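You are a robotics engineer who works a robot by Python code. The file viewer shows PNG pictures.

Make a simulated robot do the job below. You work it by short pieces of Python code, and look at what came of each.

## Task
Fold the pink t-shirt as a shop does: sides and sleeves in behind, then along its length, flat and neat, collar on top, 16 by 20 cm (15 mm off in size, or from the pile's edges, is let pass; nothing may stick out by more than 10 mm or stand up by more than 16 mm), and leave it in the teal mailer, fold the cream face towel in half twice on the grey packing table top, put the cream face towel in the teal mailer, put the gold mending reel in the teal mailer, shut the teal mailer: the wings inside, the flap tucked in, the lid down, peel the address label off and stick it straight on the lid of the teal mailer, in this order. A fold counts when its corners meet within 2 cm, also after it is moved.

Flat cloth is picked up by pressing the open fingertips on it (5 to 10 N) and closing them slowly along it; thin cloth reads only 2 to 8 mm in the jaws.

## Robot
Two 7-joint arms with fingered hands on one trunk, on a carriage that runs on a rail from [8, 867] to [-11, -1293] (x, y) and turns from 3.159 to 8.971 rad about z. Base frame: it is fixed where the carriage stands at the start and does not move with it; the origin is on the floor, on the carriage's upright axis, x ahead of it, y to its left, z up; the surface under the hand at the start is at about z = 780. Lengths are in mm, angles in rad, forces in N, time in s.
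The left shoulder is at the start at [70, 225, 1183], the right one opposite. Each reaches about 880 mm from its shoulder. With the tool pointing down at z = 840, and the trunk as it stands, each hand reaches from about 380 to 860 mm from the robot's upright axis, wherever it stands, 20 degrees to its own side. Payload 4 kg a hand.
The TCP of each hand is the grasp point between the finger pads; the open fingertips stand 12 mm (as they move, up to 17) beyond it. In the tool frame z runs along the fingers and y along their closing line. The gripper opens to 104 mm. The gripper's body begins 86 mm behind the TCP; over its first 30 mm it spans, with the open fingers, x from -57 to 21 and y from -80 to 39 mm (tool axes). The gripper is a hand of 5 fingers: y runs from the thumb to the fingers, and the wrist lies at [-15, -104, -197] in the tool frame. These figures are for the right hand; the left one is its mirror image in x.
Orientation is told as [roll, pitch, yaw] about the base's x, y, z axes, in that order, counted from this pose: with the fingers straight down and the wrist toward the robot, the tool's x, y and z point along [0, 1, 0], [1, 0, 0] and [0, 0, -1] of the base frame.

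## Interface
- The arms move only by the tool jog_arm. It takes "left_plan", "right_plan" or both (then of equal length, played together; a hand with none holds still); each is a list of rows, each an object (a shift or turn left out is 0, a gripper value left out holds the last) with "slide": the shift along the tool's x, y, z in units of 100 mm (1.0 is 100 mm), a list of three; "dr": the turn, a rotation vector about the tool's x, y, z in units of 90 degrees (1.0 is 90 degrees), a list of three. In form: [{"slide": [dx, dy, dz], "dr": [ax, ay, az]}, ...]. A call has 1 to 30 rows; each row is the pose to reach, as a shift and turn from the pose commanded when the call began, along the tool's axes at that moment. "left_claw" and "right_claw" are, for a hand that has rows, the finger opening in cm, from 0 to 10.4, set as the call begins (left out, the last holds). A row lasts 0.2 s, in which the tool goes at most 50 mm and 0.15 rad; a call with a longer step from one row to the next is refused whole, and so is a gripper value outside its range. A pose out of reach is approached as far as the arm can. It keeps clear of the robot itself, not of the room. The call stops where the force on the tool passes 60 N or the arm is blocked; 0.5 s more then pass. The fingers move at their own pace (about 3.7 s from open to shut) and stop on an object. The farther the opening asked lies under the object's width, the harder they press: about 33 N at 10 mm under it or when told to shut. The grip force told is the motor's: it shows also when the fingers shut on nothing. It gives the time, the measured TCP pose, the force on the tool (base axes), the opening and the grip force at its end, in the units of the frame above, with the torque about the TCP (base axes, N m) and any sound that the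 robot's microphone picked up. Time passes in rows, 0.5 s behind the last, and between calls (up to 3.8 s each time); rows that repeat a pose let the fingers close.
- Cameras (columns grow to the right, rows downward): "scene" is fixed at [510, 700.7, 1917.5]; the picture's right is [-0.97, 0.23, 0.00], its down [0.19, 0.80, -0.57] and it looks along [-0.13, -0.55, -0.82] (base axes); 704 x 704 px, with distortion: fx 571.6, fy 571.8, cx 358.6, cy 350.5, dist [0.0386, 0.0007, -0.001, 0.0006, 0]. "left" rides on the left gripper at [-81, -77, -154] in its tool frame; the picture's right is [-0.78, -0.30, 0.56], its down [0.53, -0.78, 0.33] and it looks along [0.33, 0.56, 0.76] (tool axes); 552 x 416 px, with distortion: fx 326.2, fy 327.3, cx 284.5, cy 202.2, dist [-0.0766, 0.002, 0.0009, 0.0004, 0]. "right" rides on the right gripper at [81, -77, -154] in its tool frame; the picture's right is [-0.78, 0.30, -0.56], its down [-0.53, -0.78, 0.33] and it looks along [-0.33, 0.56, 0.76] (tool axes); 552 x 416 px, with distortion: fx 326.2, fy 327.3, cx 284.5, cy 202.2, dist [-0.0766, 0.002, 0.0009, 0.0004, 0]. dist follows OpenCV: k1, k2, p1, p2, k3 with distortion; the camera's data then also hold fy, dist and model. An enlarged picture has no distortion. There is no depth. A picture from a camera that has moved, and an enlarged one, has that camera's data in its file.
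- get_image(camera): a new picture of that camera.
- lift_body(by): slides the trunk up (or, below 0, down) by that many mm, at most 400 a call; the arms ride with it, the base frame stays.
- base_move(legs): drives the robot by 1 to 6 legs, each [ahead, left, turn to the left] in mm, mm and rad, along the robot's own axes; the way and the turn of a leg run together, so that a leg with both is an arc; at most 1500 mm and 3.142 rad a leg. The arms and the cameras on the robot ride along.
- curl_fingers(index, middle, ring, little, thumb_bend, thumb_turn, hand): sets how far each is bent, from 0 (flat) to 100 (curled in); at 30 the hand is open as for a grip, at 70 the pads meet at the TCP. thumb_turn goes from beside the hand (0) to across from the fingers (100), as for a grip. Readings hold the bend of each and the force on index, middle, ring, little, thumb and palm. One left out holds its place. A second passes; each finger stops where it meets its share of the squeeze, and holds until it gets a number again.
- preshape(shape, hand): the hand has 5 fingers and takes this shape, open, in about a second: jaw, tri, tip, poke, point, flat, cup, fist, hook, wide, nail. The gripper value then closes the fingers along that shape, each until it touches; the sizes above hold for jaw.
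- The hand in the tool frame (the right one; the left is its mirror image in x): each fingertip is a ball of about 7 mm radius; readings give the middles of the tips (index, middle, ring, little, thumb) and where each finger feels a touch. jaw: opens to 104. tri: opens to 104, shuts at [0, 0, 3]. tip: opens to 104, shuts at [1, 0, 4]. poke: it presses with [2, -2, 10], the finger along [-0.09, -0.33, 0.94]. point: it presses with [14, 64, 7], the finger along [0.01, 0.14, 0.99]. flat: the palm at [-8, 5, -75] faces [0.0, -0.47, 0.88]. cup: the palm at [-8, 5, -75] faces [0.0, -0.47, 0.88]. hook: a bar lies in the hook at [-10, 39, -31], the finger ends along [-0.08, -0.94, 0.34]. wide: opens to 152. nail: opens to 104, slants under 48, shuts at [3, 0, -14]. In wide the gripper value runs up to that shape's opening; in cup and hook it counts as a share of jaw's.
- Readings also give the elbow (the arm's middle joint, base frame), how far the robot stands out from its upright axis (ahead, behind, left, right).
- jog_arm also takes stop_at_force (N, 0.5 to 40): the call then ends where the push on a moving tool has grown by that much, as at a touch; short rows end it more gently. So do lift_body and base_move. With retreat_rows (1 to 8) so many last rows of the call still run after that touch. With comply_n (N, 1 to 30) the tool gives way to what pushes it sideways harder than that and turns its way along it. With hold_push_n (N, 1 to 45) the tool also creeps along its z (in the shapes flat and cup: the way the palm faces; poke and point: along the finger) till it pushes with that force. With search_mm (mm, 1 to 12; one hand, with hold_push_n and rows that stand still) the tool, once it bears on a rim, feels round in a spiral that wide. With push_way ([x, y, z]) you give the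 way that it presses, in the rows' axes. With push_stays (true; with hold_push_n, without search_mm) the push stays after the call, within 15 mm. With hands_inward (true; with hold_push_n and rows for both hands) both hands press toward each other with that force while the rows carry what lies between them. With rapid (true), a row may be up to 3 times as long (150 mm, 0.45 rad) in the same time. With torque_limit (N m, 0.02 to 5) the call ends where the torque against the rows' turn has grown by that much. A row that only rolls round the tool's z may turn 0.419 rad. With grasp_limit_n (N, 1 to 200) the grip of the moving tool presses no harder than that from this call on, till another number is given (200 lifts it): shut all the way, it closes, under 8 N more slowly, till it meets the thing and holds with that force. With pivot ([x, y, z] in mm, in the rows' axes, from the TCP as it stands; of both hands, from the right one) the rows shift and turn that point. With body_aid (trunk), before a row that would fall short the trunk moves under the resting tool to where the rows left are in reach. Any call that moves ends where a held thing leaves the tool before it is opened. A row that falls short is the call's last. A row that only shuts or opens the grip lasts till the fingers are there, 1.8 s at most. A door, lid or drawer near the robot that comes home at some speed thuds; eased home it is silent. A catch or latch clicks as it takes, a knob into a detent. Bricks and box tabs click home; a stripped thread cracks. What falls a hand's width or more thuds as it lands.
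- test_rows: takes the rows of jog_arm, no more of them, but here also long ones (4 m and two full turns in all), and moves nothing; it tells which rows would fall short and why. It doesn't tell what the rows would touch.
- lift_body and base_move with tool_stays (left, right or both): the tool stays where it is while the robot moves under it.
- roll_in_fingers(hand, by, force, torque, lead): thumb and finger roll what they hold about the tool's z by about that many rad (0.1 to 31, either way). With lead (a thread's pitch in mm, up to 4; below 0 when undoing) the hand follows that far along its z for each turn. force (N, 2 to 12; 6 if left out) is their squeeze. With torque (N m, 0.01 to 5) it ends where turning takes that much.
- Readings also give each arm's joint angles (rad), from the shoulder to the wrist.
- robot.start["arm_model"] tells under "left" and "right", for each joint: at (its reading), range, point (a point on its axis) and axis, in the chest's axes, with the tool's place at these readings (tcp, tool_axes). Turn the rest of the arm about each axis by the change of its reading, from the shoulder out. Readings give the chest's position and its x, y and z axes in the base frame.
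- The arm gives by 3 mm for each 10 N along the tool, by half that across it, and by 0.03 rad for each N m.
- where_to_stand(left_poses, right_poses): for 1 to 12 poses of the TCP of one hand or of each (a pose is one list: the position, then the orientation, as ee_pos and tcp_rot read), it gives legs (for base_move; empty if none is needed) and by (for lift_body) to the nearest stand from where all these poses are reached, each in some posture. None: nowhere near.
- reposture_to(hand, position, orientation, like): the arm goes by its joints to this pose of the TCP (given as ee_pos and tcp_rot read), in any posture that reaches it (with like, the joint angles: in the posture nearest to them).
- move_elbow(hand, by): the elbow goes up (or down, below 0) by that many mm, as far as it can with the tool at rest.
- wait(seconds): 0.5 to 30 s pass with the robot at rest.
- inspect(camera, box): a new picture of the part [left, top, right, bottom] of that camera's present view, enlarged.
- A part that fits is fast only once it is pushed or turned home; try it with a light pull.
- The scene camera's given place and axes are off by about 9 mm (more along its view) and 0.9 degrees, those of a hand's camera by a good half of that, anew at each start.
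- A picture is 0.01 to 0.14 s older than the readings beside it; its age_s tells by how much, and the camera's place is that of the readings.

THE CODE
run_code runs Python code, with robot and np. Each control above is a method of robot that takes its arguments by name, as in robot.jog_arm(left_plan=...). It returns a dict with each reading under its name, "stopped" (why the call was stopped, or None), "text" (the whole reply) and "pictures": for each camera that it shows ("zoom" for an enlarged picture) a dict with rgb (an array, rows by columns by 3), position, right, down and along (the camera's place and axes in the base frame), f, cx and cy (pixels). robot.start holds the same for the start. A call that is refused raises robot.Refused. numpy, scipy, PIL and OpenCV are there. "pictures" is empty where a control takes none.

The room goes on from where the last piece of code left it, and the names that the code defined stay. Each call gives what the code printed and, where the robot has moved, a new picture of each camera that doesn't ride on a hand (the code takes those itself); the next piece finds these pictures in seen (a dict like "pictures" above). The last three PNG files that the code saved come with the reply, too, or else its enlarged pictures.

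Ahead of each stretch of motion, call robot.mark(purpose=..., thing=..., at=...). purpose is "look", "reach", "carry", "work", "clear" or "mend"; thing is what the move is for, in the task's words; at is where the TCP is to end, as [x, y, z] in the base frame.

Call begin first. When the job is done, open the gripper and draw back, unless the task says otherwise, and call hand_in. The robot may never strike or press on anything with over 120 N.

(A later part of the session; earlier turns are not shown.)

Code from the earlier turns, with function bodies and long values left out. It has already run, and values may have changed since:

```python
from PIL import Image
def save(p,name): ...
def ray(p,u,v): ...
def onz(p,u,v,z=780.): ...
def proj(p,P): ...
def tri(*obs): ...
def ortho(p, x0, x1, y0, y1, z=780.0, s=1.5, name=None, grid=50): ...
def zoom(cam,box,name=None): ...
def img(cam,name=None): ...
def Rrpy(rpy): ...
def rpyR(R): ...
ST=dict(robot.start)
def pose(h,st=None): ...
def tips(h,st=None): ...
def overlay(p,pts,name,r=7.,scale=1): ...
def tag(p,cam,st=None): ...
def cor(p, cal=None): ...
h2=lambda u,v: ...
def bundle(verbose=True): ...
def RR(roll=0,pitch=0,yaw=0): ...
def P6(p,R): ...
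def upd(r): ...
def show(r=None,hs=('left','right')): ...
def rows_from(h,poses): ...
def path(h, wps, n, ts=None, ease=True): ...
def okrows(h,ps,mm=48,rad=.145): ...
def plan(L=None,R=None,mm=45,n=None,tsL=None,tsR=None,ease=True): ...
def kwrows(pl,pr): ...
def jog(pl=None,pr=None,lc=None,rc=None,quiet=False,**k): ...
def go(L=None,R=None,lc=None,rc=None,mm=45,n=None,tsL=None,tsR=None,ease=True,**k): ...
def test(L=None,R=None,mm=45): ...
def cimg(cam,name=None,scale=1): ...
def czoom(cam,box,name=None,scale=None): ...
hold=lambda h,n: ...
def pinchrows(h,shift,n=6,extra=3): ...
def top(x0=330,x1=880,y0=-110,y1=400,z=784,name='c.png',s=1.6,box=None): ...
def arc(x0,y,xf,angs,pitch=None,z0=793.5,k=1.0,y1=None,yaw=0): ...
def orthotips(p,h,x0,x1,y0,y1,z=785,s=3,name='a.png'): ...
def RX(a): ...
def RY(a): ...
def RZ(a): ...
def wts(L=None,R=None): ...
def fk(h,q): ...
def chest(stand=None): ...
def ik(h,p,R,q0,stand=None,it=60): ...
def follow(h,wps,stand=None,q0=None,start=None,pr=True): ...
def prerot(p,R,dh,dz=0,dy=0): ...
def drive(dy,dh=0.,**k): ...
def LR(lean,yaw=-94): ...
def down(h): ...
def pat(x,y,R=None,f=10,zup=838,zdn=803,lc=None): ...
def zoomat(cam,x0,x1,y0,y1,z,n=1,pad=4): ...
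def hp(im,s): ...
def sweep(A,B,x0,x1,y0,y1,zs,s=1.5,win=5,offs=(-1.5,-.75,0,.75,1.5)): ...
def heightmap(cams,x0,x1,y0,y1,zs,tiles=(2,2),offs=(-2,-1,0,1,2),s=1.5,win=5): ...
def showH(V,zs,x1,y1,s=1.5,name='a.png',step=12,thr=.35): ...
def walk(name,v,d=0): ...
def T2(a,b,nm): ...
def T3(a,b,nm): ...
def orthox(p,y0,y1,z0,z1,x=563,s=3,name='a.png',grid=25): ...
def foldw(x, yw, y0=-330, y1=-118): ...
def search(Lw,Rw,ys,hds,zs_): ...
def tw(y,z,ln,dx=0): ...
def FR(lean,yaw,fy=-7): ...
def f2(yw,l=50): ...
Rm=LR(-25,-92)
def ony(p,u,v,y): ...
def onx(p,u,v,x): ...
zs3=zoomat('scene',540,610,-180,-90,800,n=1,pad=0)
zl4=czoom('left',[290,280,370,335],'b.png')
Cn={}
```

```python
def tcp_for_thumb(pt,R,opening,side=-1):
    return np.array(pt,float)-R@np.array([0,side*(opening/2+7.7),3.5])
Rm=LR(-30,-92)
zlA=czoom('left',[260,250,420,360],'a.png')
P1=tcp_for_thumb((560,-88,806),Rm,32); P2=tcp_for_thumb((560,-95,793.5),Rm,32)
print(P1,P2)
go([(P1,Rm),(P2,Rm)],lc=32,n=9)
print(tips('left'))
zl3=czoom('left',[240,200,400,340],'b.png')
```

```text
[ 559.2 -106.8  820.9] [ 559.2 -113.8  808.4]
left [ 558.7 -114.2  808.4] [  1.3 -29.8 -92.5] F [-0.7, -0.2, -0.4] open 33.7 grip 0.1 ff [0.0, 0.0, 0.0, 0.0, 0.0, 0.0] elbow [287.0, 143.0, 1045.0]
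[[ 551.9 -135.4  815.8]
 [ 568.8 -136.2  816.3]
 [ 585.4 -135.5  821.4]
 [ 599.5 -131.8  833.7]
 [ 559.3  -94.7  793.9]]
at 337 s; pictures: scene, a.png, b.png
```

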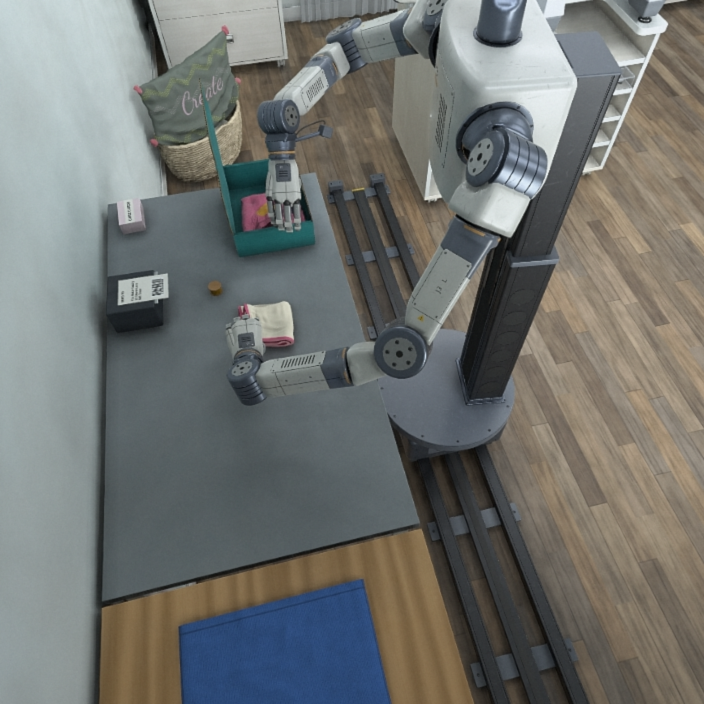

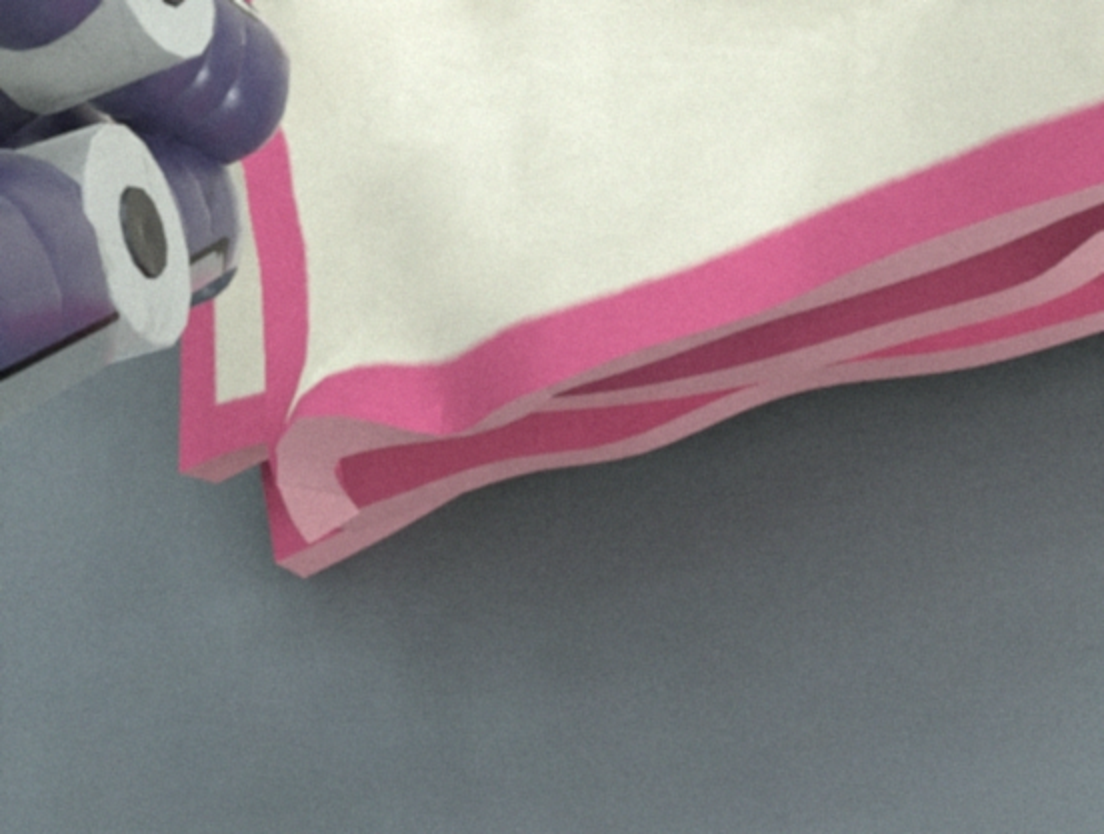

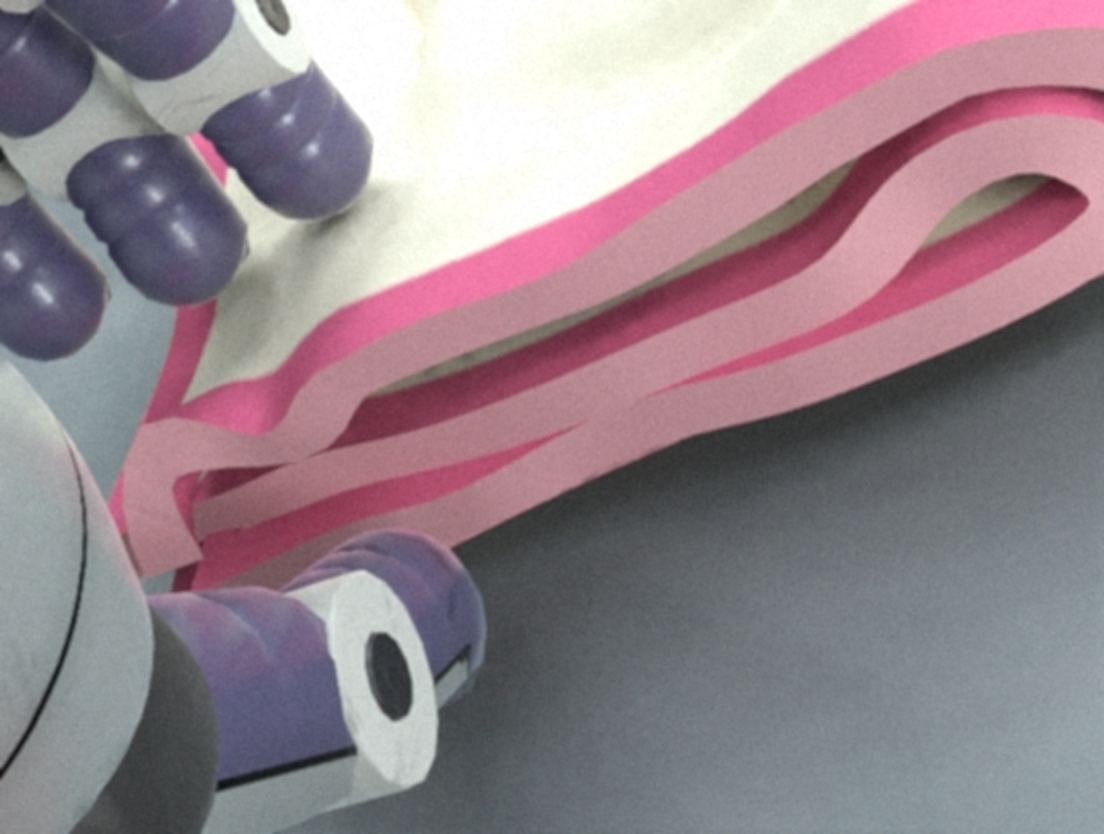

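```python
for nm,a,b in [('NB dip',(443,434),(262,436)),('NB hook',(310,418),(170,420)),('NB tip',(335,526),(172,568)),('cross',(790,375),(625,412))]:
    print(nm,tri((cor(zlA),*h2(*a)),(cor(zl3),*h2(*b))))
def curve_tri(pA,ptsA,pB,ptsB):
    # match each point of A with the polyline in B by smallest ray distance
    out=[]
    B=np.array(ptsB,float); s=np.linspace(0,len(B)-1,200); Bs=np.stack([np.interp(s,range(len(B)),B[:,k]) for k in (0,1)],1)
    for a in ptsA:
        res=[tri((pA,*h2(*a)),(pB,*h2(*b))) for b in Bs]; k=int(np.argmin([r[1][0] for r in res])); out.append(res[k])
    return out
for r_ in curve_tri(cor(zlA),[(520,395),(600,360),(700,328),(800,290)],cor(zl3),[(262,436),(305,385),(350,350),(450,312),(570,265),(700,185),(830,105)]): print('NB',r_)
for r_ in curve_tri(cor(zlA),[(400,505),(470,477),(600,450),(700,412)],cor(zl3),[(200,600),(300,545),(420,500),(590,425),(670,388)]): print('FT',r_)
```

```text
NB dip (array([ 565.8, -109.8,  807.5]), [0.0, 0.0])
NB hook (array([ 576.8, -117. ,  810.3]), [0.8, 0.8])
NB tip (array([ 584.3, -110.3,  799.8]), [0.3, 0.3])
cross (array([ 536.2, -105.4,  790.7]), [0.5, 0.5])
NB (array([ 555.5, -107.8,  811.1]), [0.0, 0.0])
NB (array([ 546.9, -107.1,  810.7]), [0.0, 0.0])
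NB (array([ 537.4, -105.6,  809.6]), [0.1, 0.1])
NB (array([ 527.8, -104.8,  808.1]), [0.0, 0.0])
FT (array([ 579.6, -111.9,  792.9]), [0.0, 0.0])
FT (array([ 571.1, -110.9,  792.9]), [0.0, 0.0])
FT (array([ 556.7, -106.7,  793.4]), [0.0, 0.0])
FT (array([ 545.9, -105.6,  792.5]), [0.0, 0.0])
at 337 s; pictures: none, as the robot has not moved
```

```python
off=np.array(ST['left_fingertips'][4]); print(off)
def th(pt,R): return (np.array(pt,float)-R@off,R)
Lw=[th((556,-99,799.5),LR(-30,-92)),th((556,-107,799.5),LR(-30,-92)),th((556,-111.5,806),LR(-24,-92)),th((556,-118,814),LR(-8,-92))]
go(Lw,n=10,tsL=[.2,.45,.7,1],ease=False)
print(tips('left'))
zl3=czoom('left',[240,190,440,370],'b.png')
```

```text
[ -0.3 -24.1   2.9]
left [ 556.5 -141.2  820.4] [  0.1  -8.1 -92. ] F [-0.3, 0.0, -0.2] open 33.7 grip 0.0 ff [0.0, 0.0, 0.0, 0.0, 0.0, 0.0] elbow [310.0, 156.0, 1070.0]
[[ 549.7 -163.6  819.5]
 [ 566.6 -164.5  819.5]
 [ 583.3 -165.7  824.5]
 [ 597.4 -166.8  837.1]
 [ 557.5 -117.   814. ]]
at 339 s; pictures: scene, b.png
```

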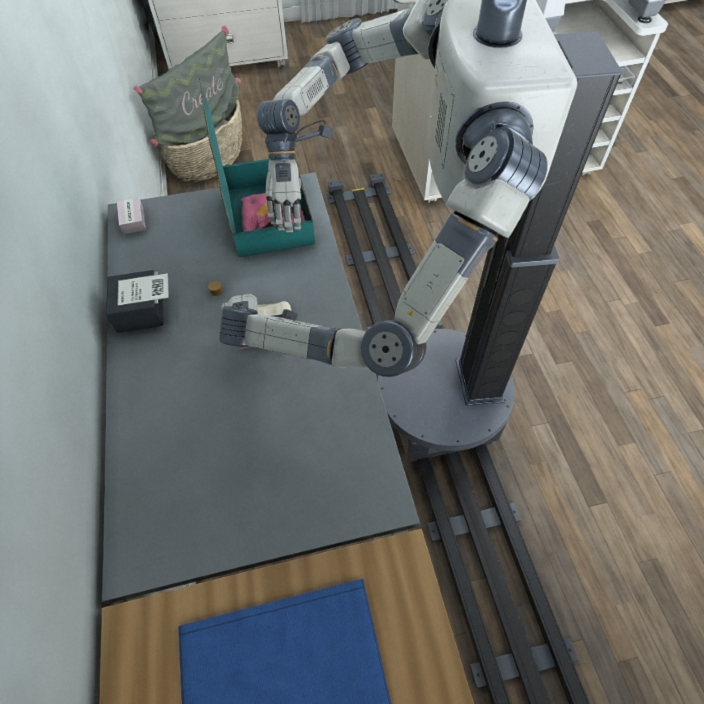

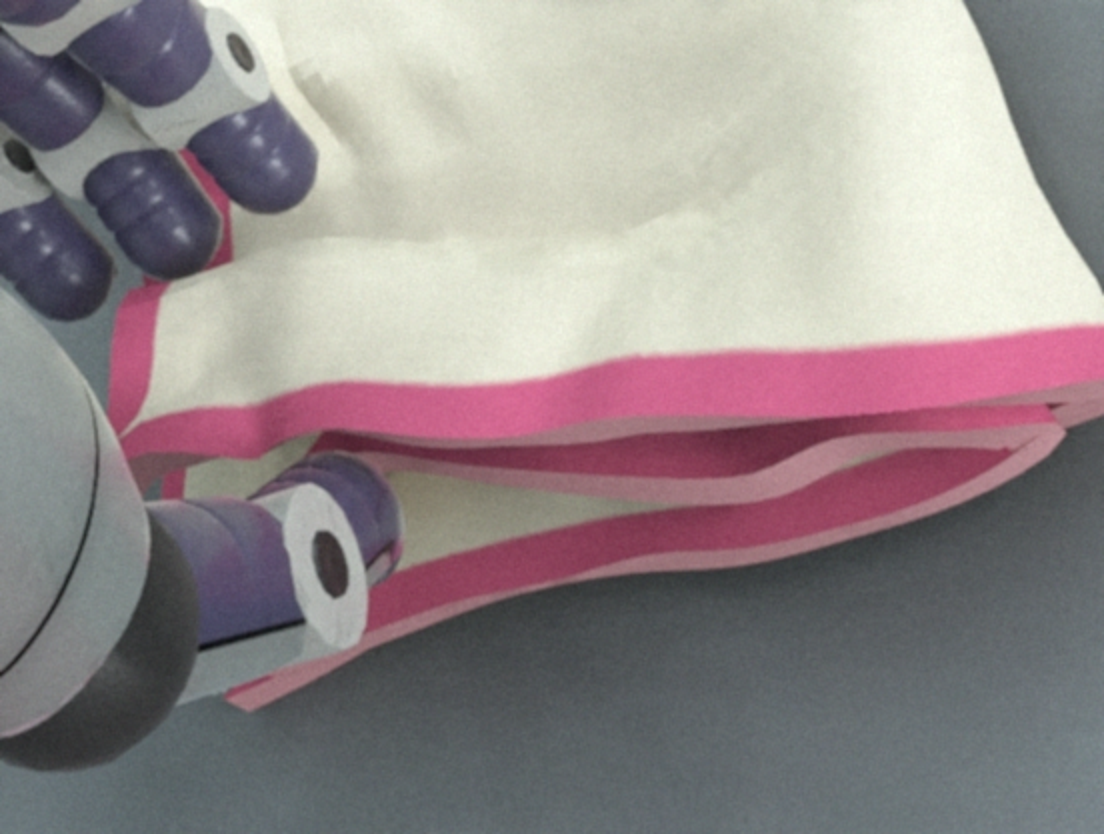

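```python
zl5=czoom('left',[245,245,345,320],'b.png')
zr=czoom('right',[200,100,400,260],'c.png')
zs3=zoomat('scene',520,610,-180,-90,800,n=1,pad=0); Image.fromarray(zs3['rgb']).save('a.png')
```

```text
at 339 s; pictures: b.png, c.png, a.png
```

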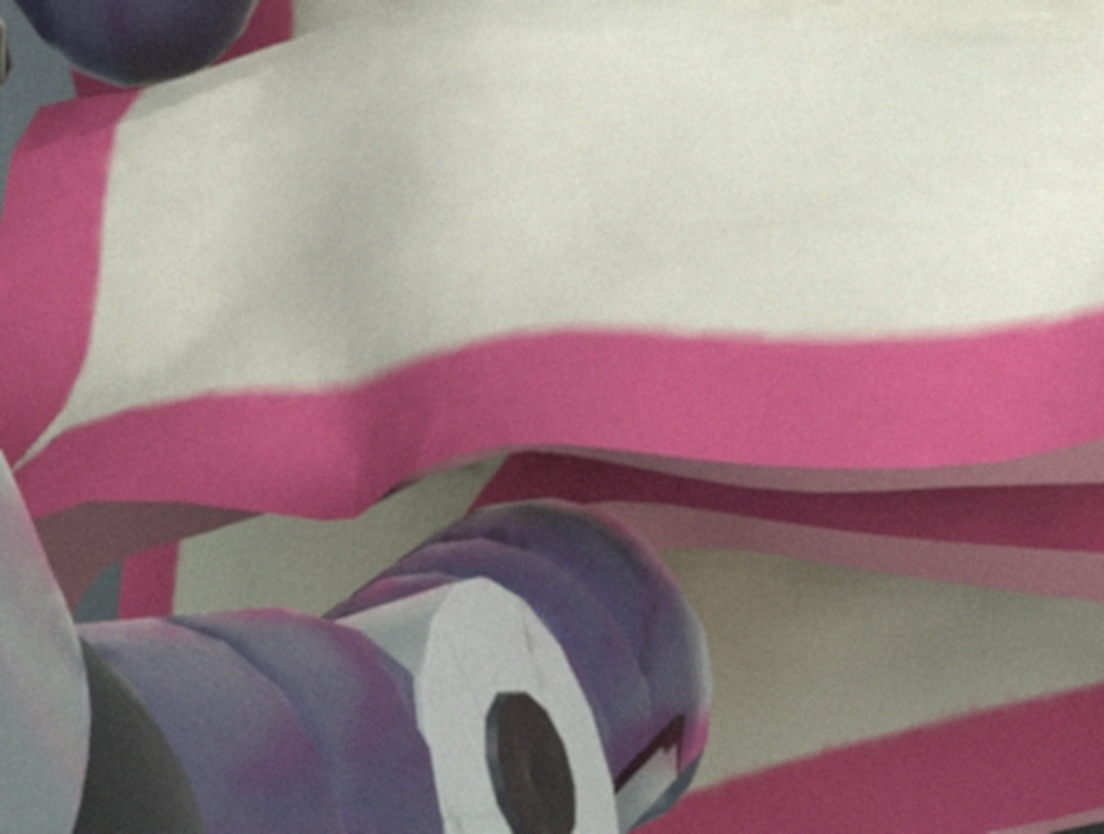

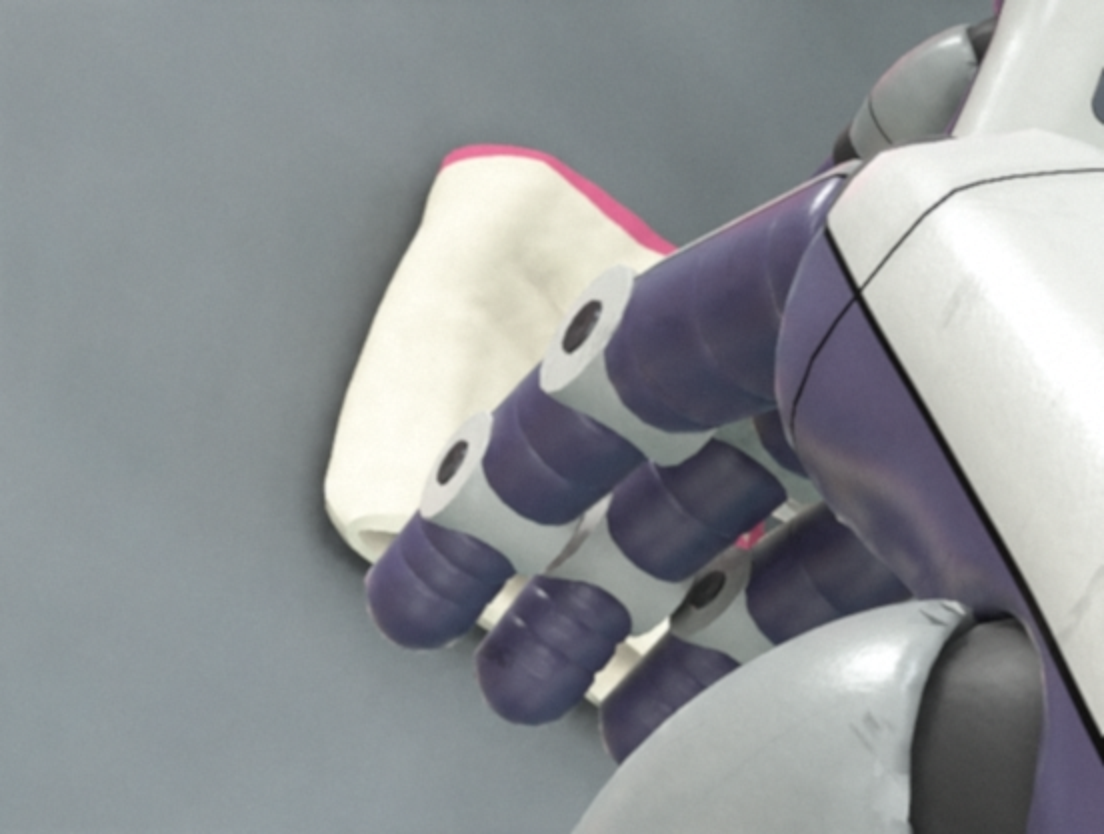

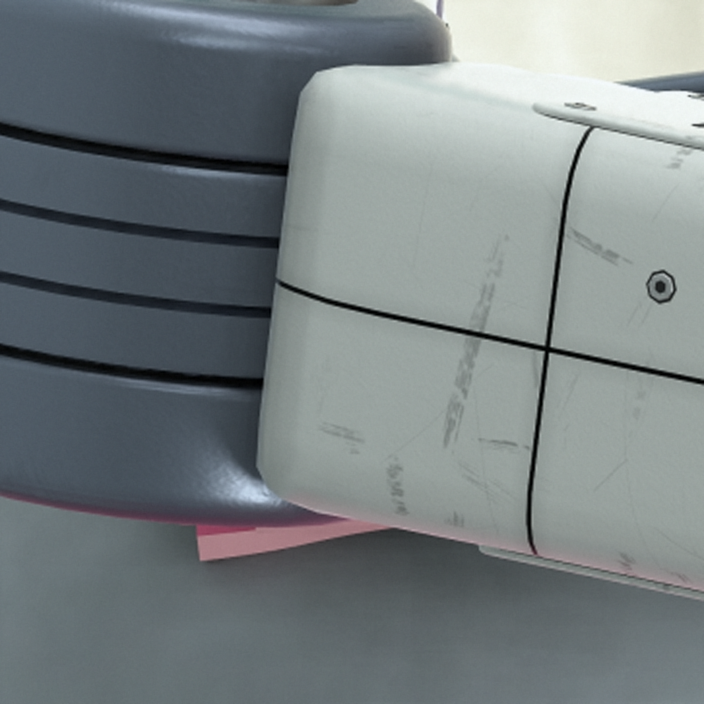

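```python
go([th((556.5,-106,813),LR(-8,-92))],n=4)
zl5=czoom('left',[240,210,400,340],'b.png')
```

```text
left [ 555.8 -129.3  819.3] [  0.2  -8.2 -92. ] F [-0.1, -0.1, -0.2] open 33.7 grip 0.1 ff [0.1, 0.1, 0.0, 0.0, 0.0, 0.1] elbow [307.0, 162.0, 1071.0]
at 340 s; pictures: scene, b.png
```

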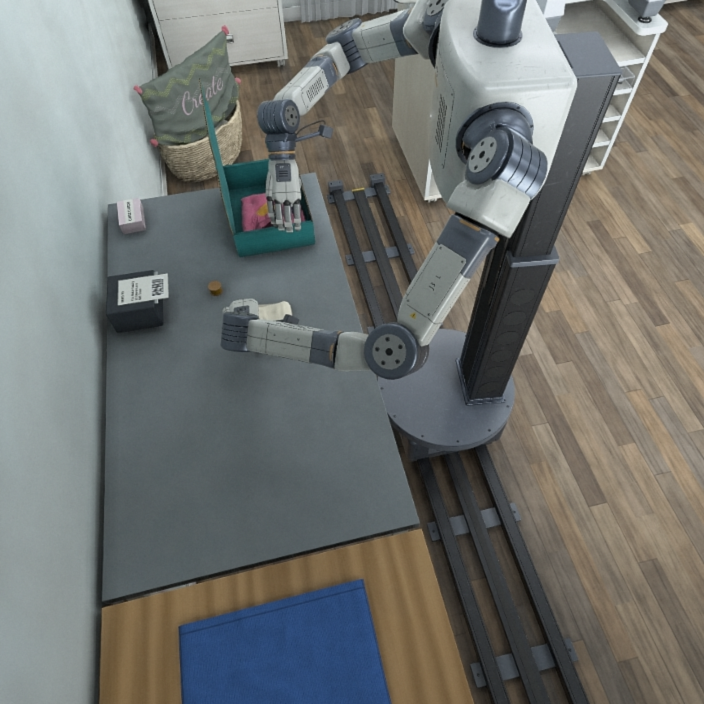

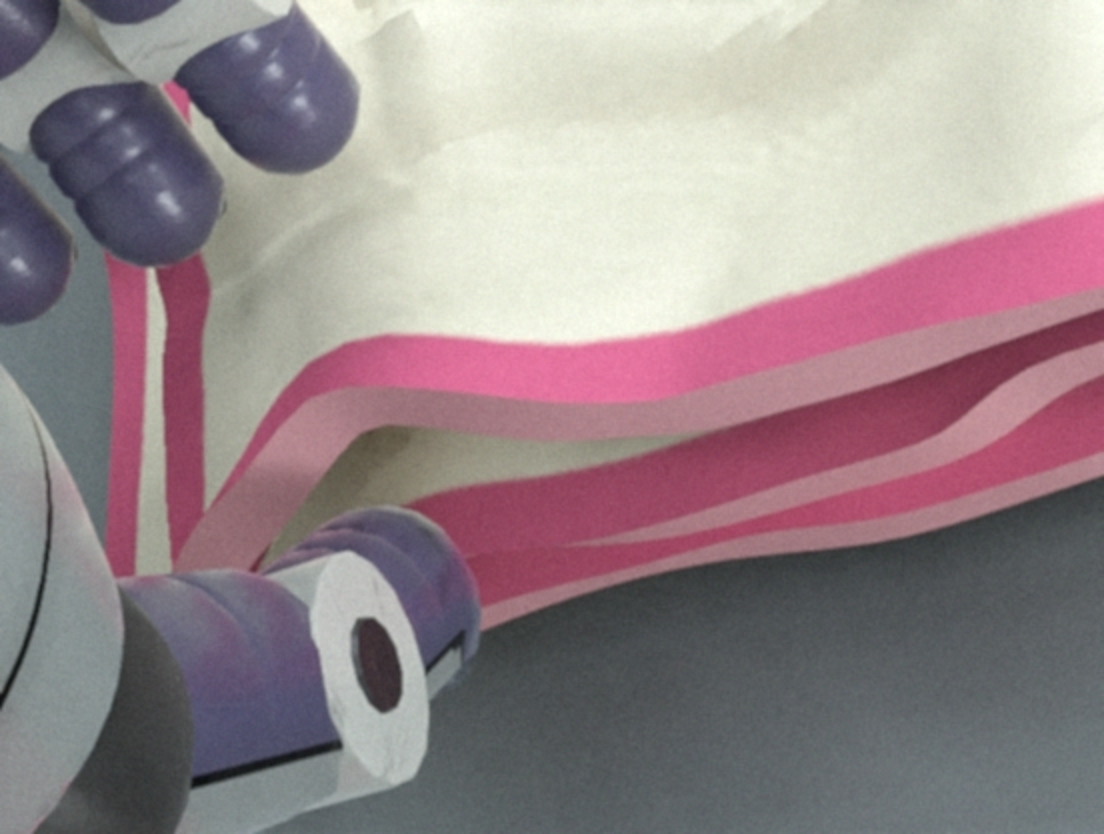

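```python
for z in (810,815,820,825): print(onz(cor(zl5),*h2(365,387),z))
zlA=zl5
go([th((557,-110,808),LR(-10,-92)),th((557,-121,807.5),LR(-14,-92))],n=5)
print(tips('left'))
zl5=czoom('left',[240,210,400,340],'b.png')
```

```text
[ 555.6 -125.9  810. ]
[ 553.  -122.6  815. ]
[ 550.3 -119.4  820. ]
[ 547.7 -116.1  825. ]
left [ 555.6 -143.9  815.6] [  0.5 -13.6 -92.1] F [-0.4, 0.0, -0.3] open 33.7 grip 0.2 ff [0.0, 0.1, 0.1, 0.0, 0.0, 0.1] elbow [302.0, 153.0, 1061.0]
[[ 548.8 -166.3  816.8]
 [ 565.7 -167.2  817. ]
 [ 582.3 -167.9  822.1]
 [ 596.4 -167.8  834.9]
 [ 556.6 -120.4  806.9]]
at 342 s; pictures: scene, b.png
```

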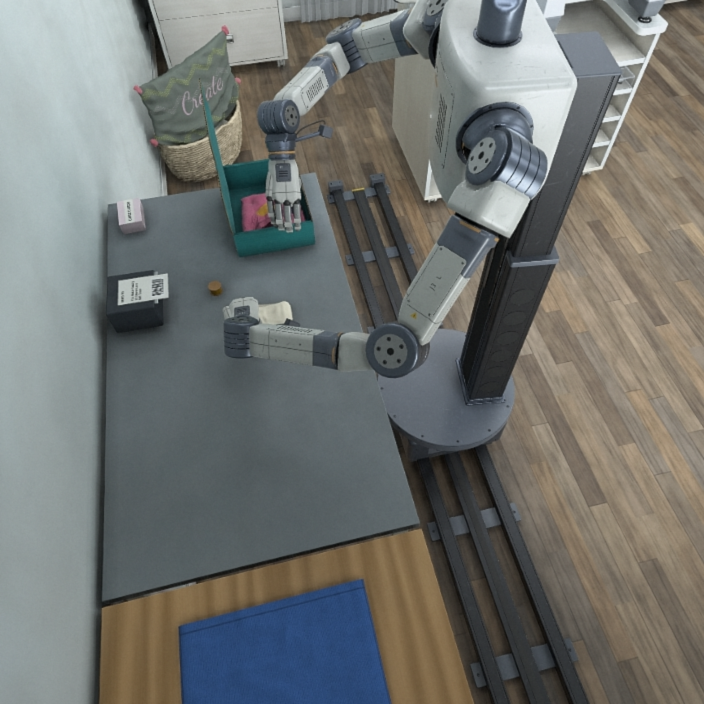

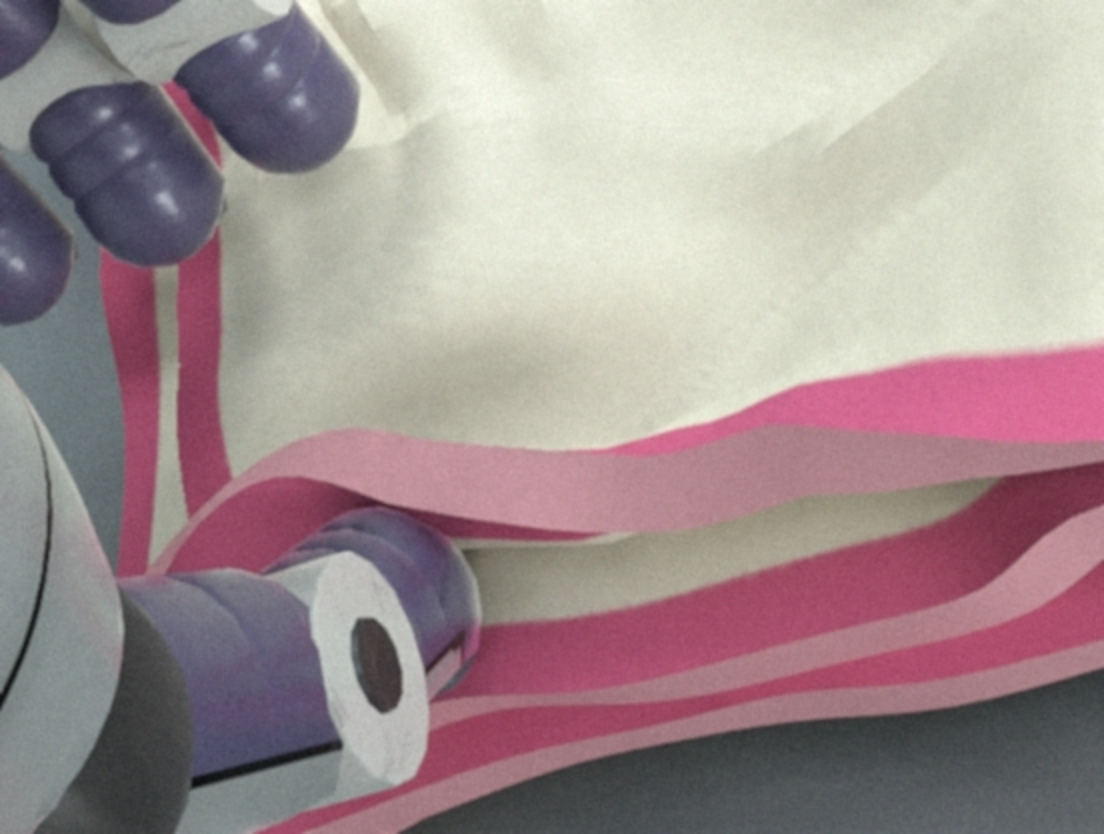

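```python
p0,R0_=pose('left')
rows=[(p0+np.array([0,11,0.5])*min(1,(i+1)/5),R0_) for i in range(8)]
jog(rows,lc=0,grasp_limit_n=8)
print(ST['left_fingertips'])
zl5=czoom('left',[220,190,440,370],'b.png')
```

```text
left [ 555.7 -132.3  816.1] [  0.5 -13.6 -92.1] F [-0.7, -0.3, 0.3] open 0.0 grip 8.4 ff [0.0, 0.0, 0.1, 0.1, 0.0, 0.0] elbow [299.0, 159.0, 1062.0]
[[-5.6, 2.9, 3.6], [12.6, 1.9, 4.8], [27.9, -1.3, -0.6], [42.9, 2.4, -11.2], [0.5, -10.1, 3.7]]
at 343 s; pictures: scene, b.png
```

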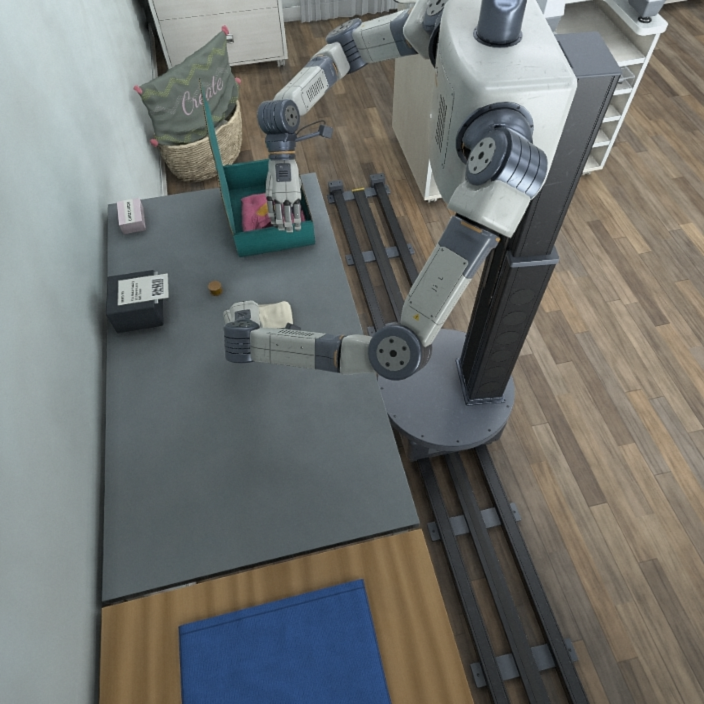

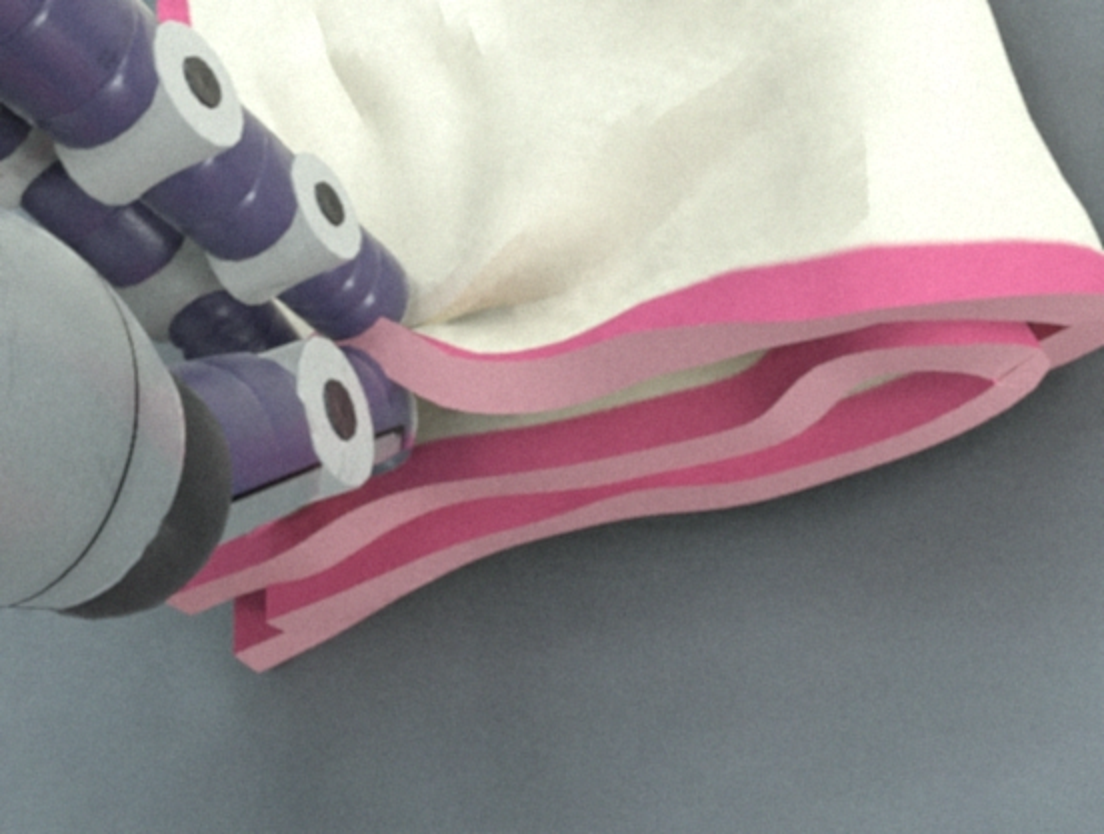

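```python
print('NT',onz(cor(zl5),*h2(168,600),797),'FB',onz(cor(zl5),*h2(235,648),789),'FT',onz(cor(zl5),*h2(267,620),792))
go([((561,-139,828),LR(-22,-93)),((567,-132,819),LR(-36,-95))],n=8)
zl5=czoom('left',[220,170,480,390],'b.png')
```

```text
NT [ 601.1 -122.   797. ] FB [ 596.9 -115.2  789. ] FT [ 588.5 -114.6  792. ]
left [ 567.2 -132.8  819.3] [  3.8 -36.2 -96.1] F [-1.0, -0.5, -0.5] open 0.0 grip 8.0 ff [0.1, 0.1, 0.0, 0.0, 0.0, 0.0] elbow [302.0, 119.0, 1045.0]
at 345 s; pictures: scene, b.png
```

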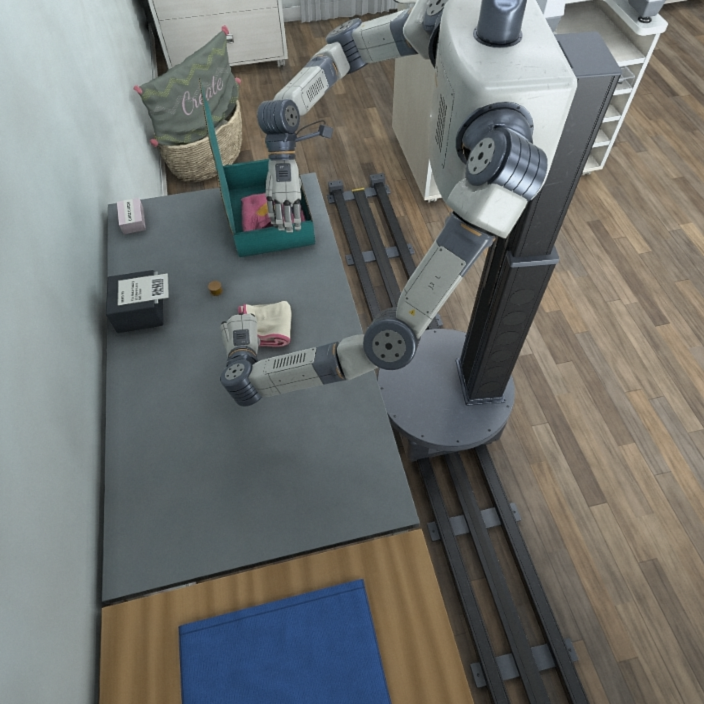

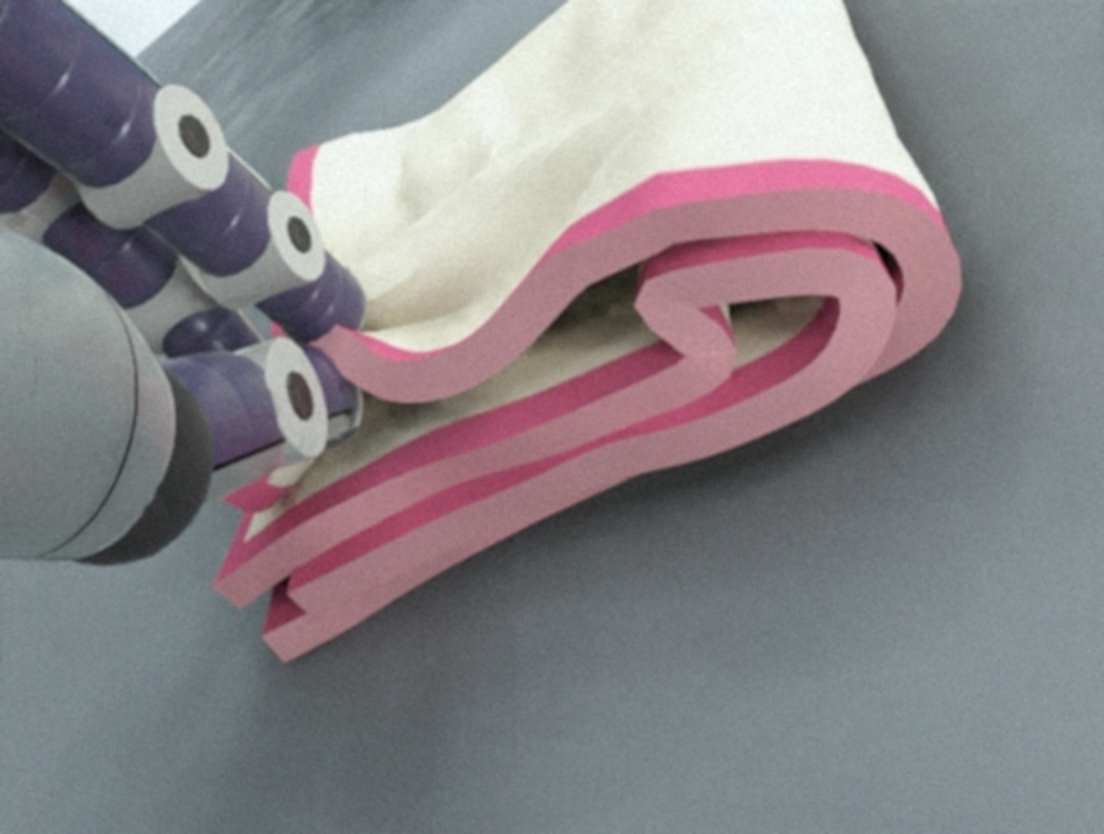

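```python
go([((567,-123,817),LR(-38,-95))],n=3,quiet=True)
go([((567,-120,819),LR(-38,-95))],n=3,lc=16,quiet=True)
robot.mark(purpose='reach',thing='cream face towel',at=[535,-168,872])
go([((566,-100,830),LR(-36,-95)),((550,-120,865),LR(-18,-94)),((535,-168,872),LR(0,-93))],lc=48,n=11)
zs3=zoomat('scene',540,610,-180,-90,800,n=1,pad=0); Image.fromarray(zs3['rgb']).save('a.png')
zl3=czoom('left',[250,170,500,416],'b.png')
```

```text
left [ 535.1 -168.5  872.4] [  0.1   0.3 -93. ] F [-0.2, 0.1, -0.2] open 46.8 grip 0.0 ff [0.0, 0.0, 0.0, 0.0, 0.0, 0.0] elbow [329.0, 160.0, 1092.0]
at 350 s; pictures: scene, a.png, b.png
```

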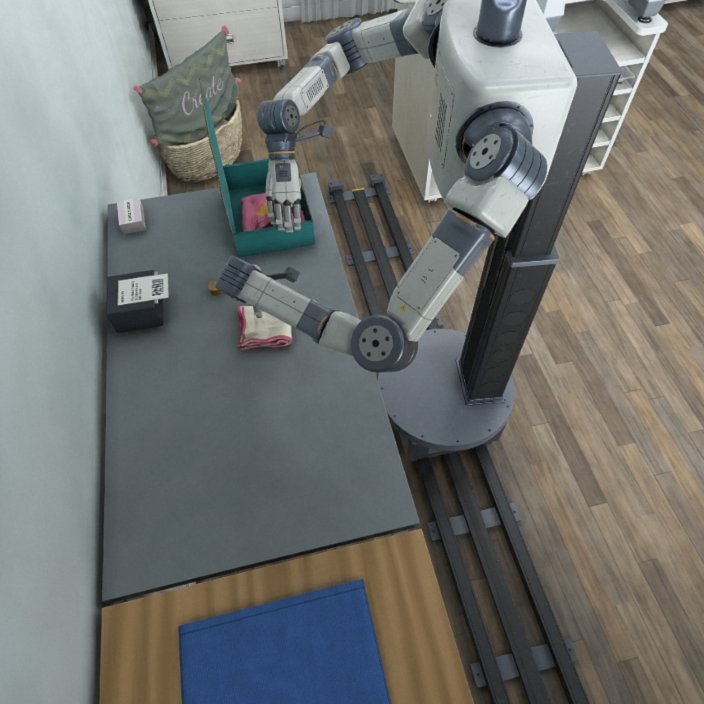

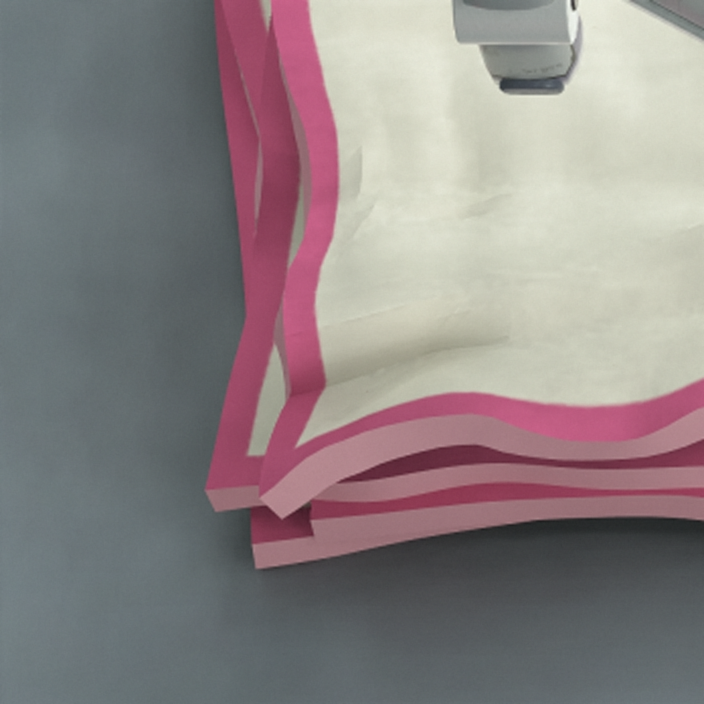

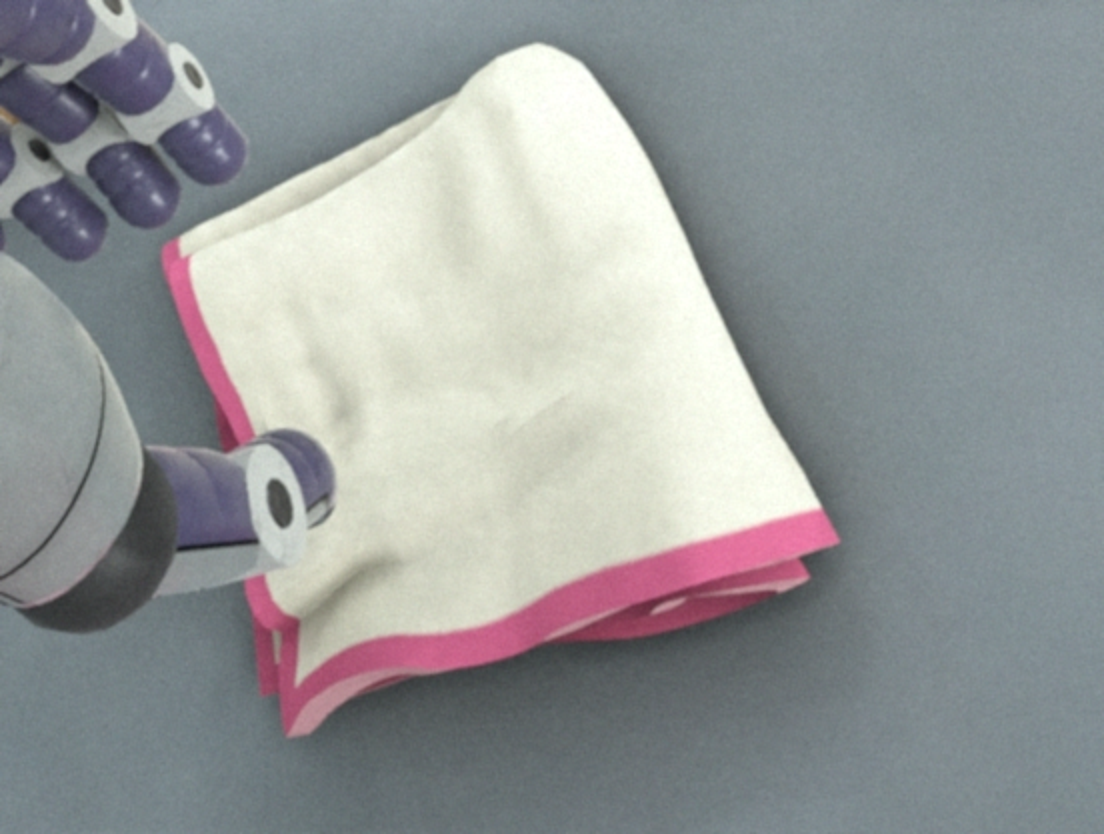

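```python
Cn={}
for nm,a,b in [('NB',(259,497),(288,737)),('NT',(205,489),(262,694))]:
    Cn[nm],e=tri((zs3,*a),(cor(zl3),*h2(*b))); print(nm,Cn[nm],e)
Cn['FB']=onz(zs3,252,544,790); Cn['FT']=onz(zs3,311,519,793); print(Cn)
for a in Cn:
    for b in Cn:
        if a<b: print(a,b,round(np.linalg.norm((Cn[a]-Cn[b])[:2]),1),round(np.linalg.norm(Cn[a]-Cn[b]),1))
zs1=zoomat('scene',440,630,-240,-80,800,n=1); Image.fromarray(zs1['rgb']).save('a.png')
orthotips(zl3,['left'],450,620,-250,-80,z=803,s=5,name='c.png')
```

```text
NB [ 593.2 -108.3  806.7] [0.2, 0.2]
NT [ 602.1 -119.1  797. ] [0.3, 0.3]
{'NB': array([ 593.2, -108.3,  806.7]), 'NT': array([ 602.1, -119.1,  797. ]), 'FB': array([ 596.6, -111.7,  790. ]), 'FT': array([ 586.8, -112. ,  793. ])}
NB NT 14.0 17.0
FB NB 4.8 17.4
FB NT 9.3 11.6
FB FT 9.8 10.3
FT NB 7.4 15.6
FT NT 16.9 17.4
at 350 s; pictures: a.png, c.png
```

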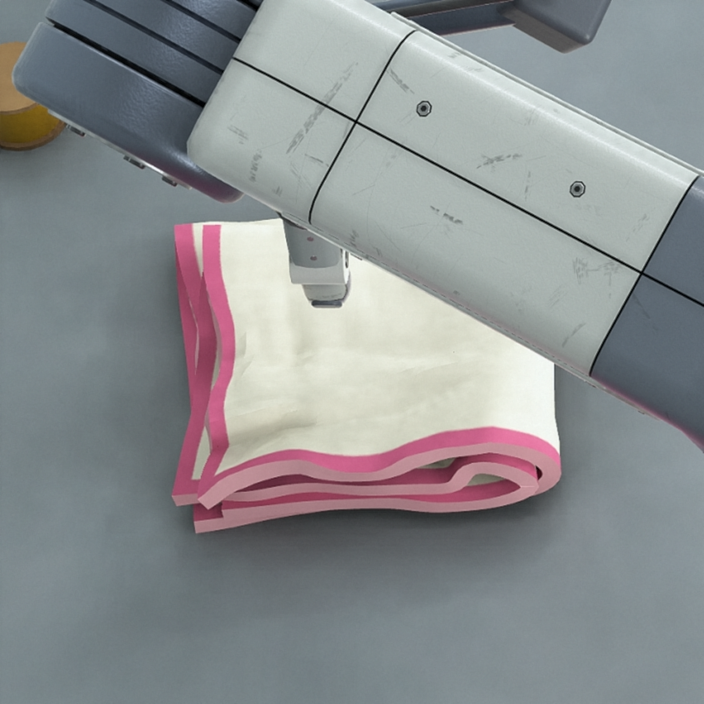

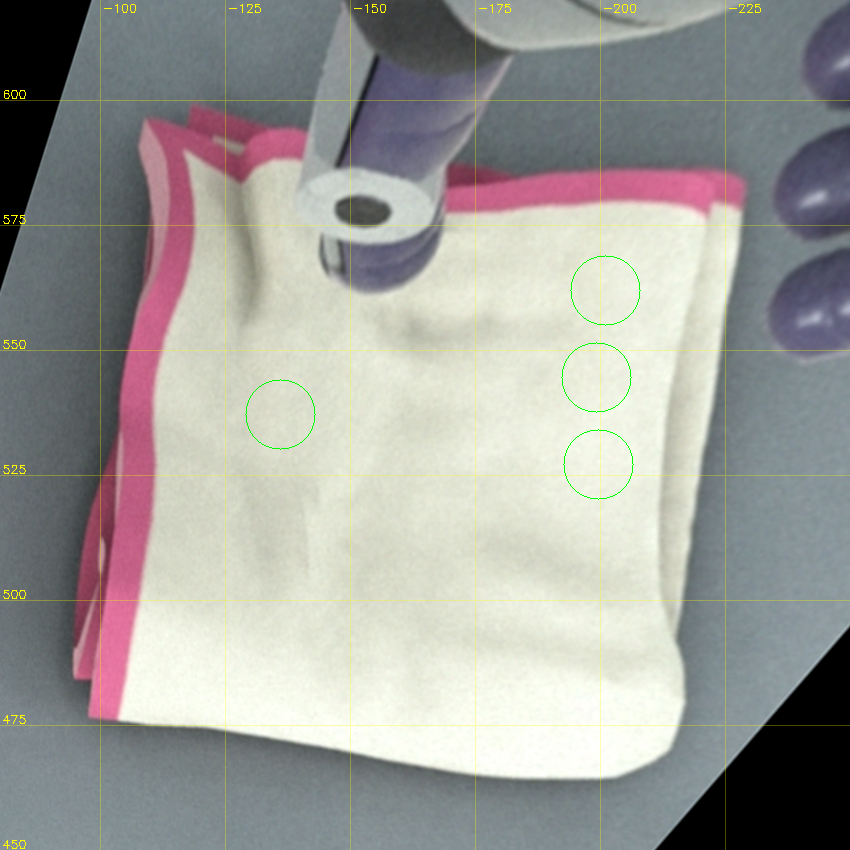

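```python
robot.mark(purpose='reach',thing='cream face towel',at=[543,-160,802])
Rc=LR(0,-95)
go([((543,-160,830),Rc),((543,-160,810),Rc)],n=6)
jog(hold('left',7),hold_push_n=9)
jog(hold('left',11),lc=0,hold_push_n=9,grasp_limit_n=18)
print(ST['left_fingertips'])
zs1=zoomat('scene',440,630,-240,-80,800,n=1); Image.fromarray(zs1['rgb']).save('a.png')
zl3=czoom('left',[200,130,500,416],'b.png')
```

```text
left [ 542.6 -160.1  809.4] [ -0.1  -0.3 -94.9] F [0.0, -0.2, 0.7] open 46.8 grip 0.0 ff [0.0, 0.0, 0.1, 0.1, 0.0, 0.0] elbow [322.0, 140.0, 1073.0]
left [ 543.  -160.3  803. ] [  0.1  -0.5 -94.9] F [-1.2, 1.3, 8.6] open 47.9 grip 0.1 ff [0.0, 0.0, 0.0, 0.0, 0.0, 0.0] elbow [322.0, 136.0, 1071.0]
left [ 543.5 -162.1  803.7] [  0.1  -0.5 -94.9] F [0.0, -1.4, 9.3] open 0.0 grip 18.5 ff [0.1, 0.1, 0.1, 0.0, 0.0, 0.0] elbow [322.0, 136.0, 1071.0]
[[-3.7, 5.1, 5.3], [10.6, 4.7, 4.6], [28.1, 0.7, 0.9], [43.0, 2.1, -11.7], [0.5, -19.6, 3.9]]
at 359 s; pictures: scene, a.png, b.png
```

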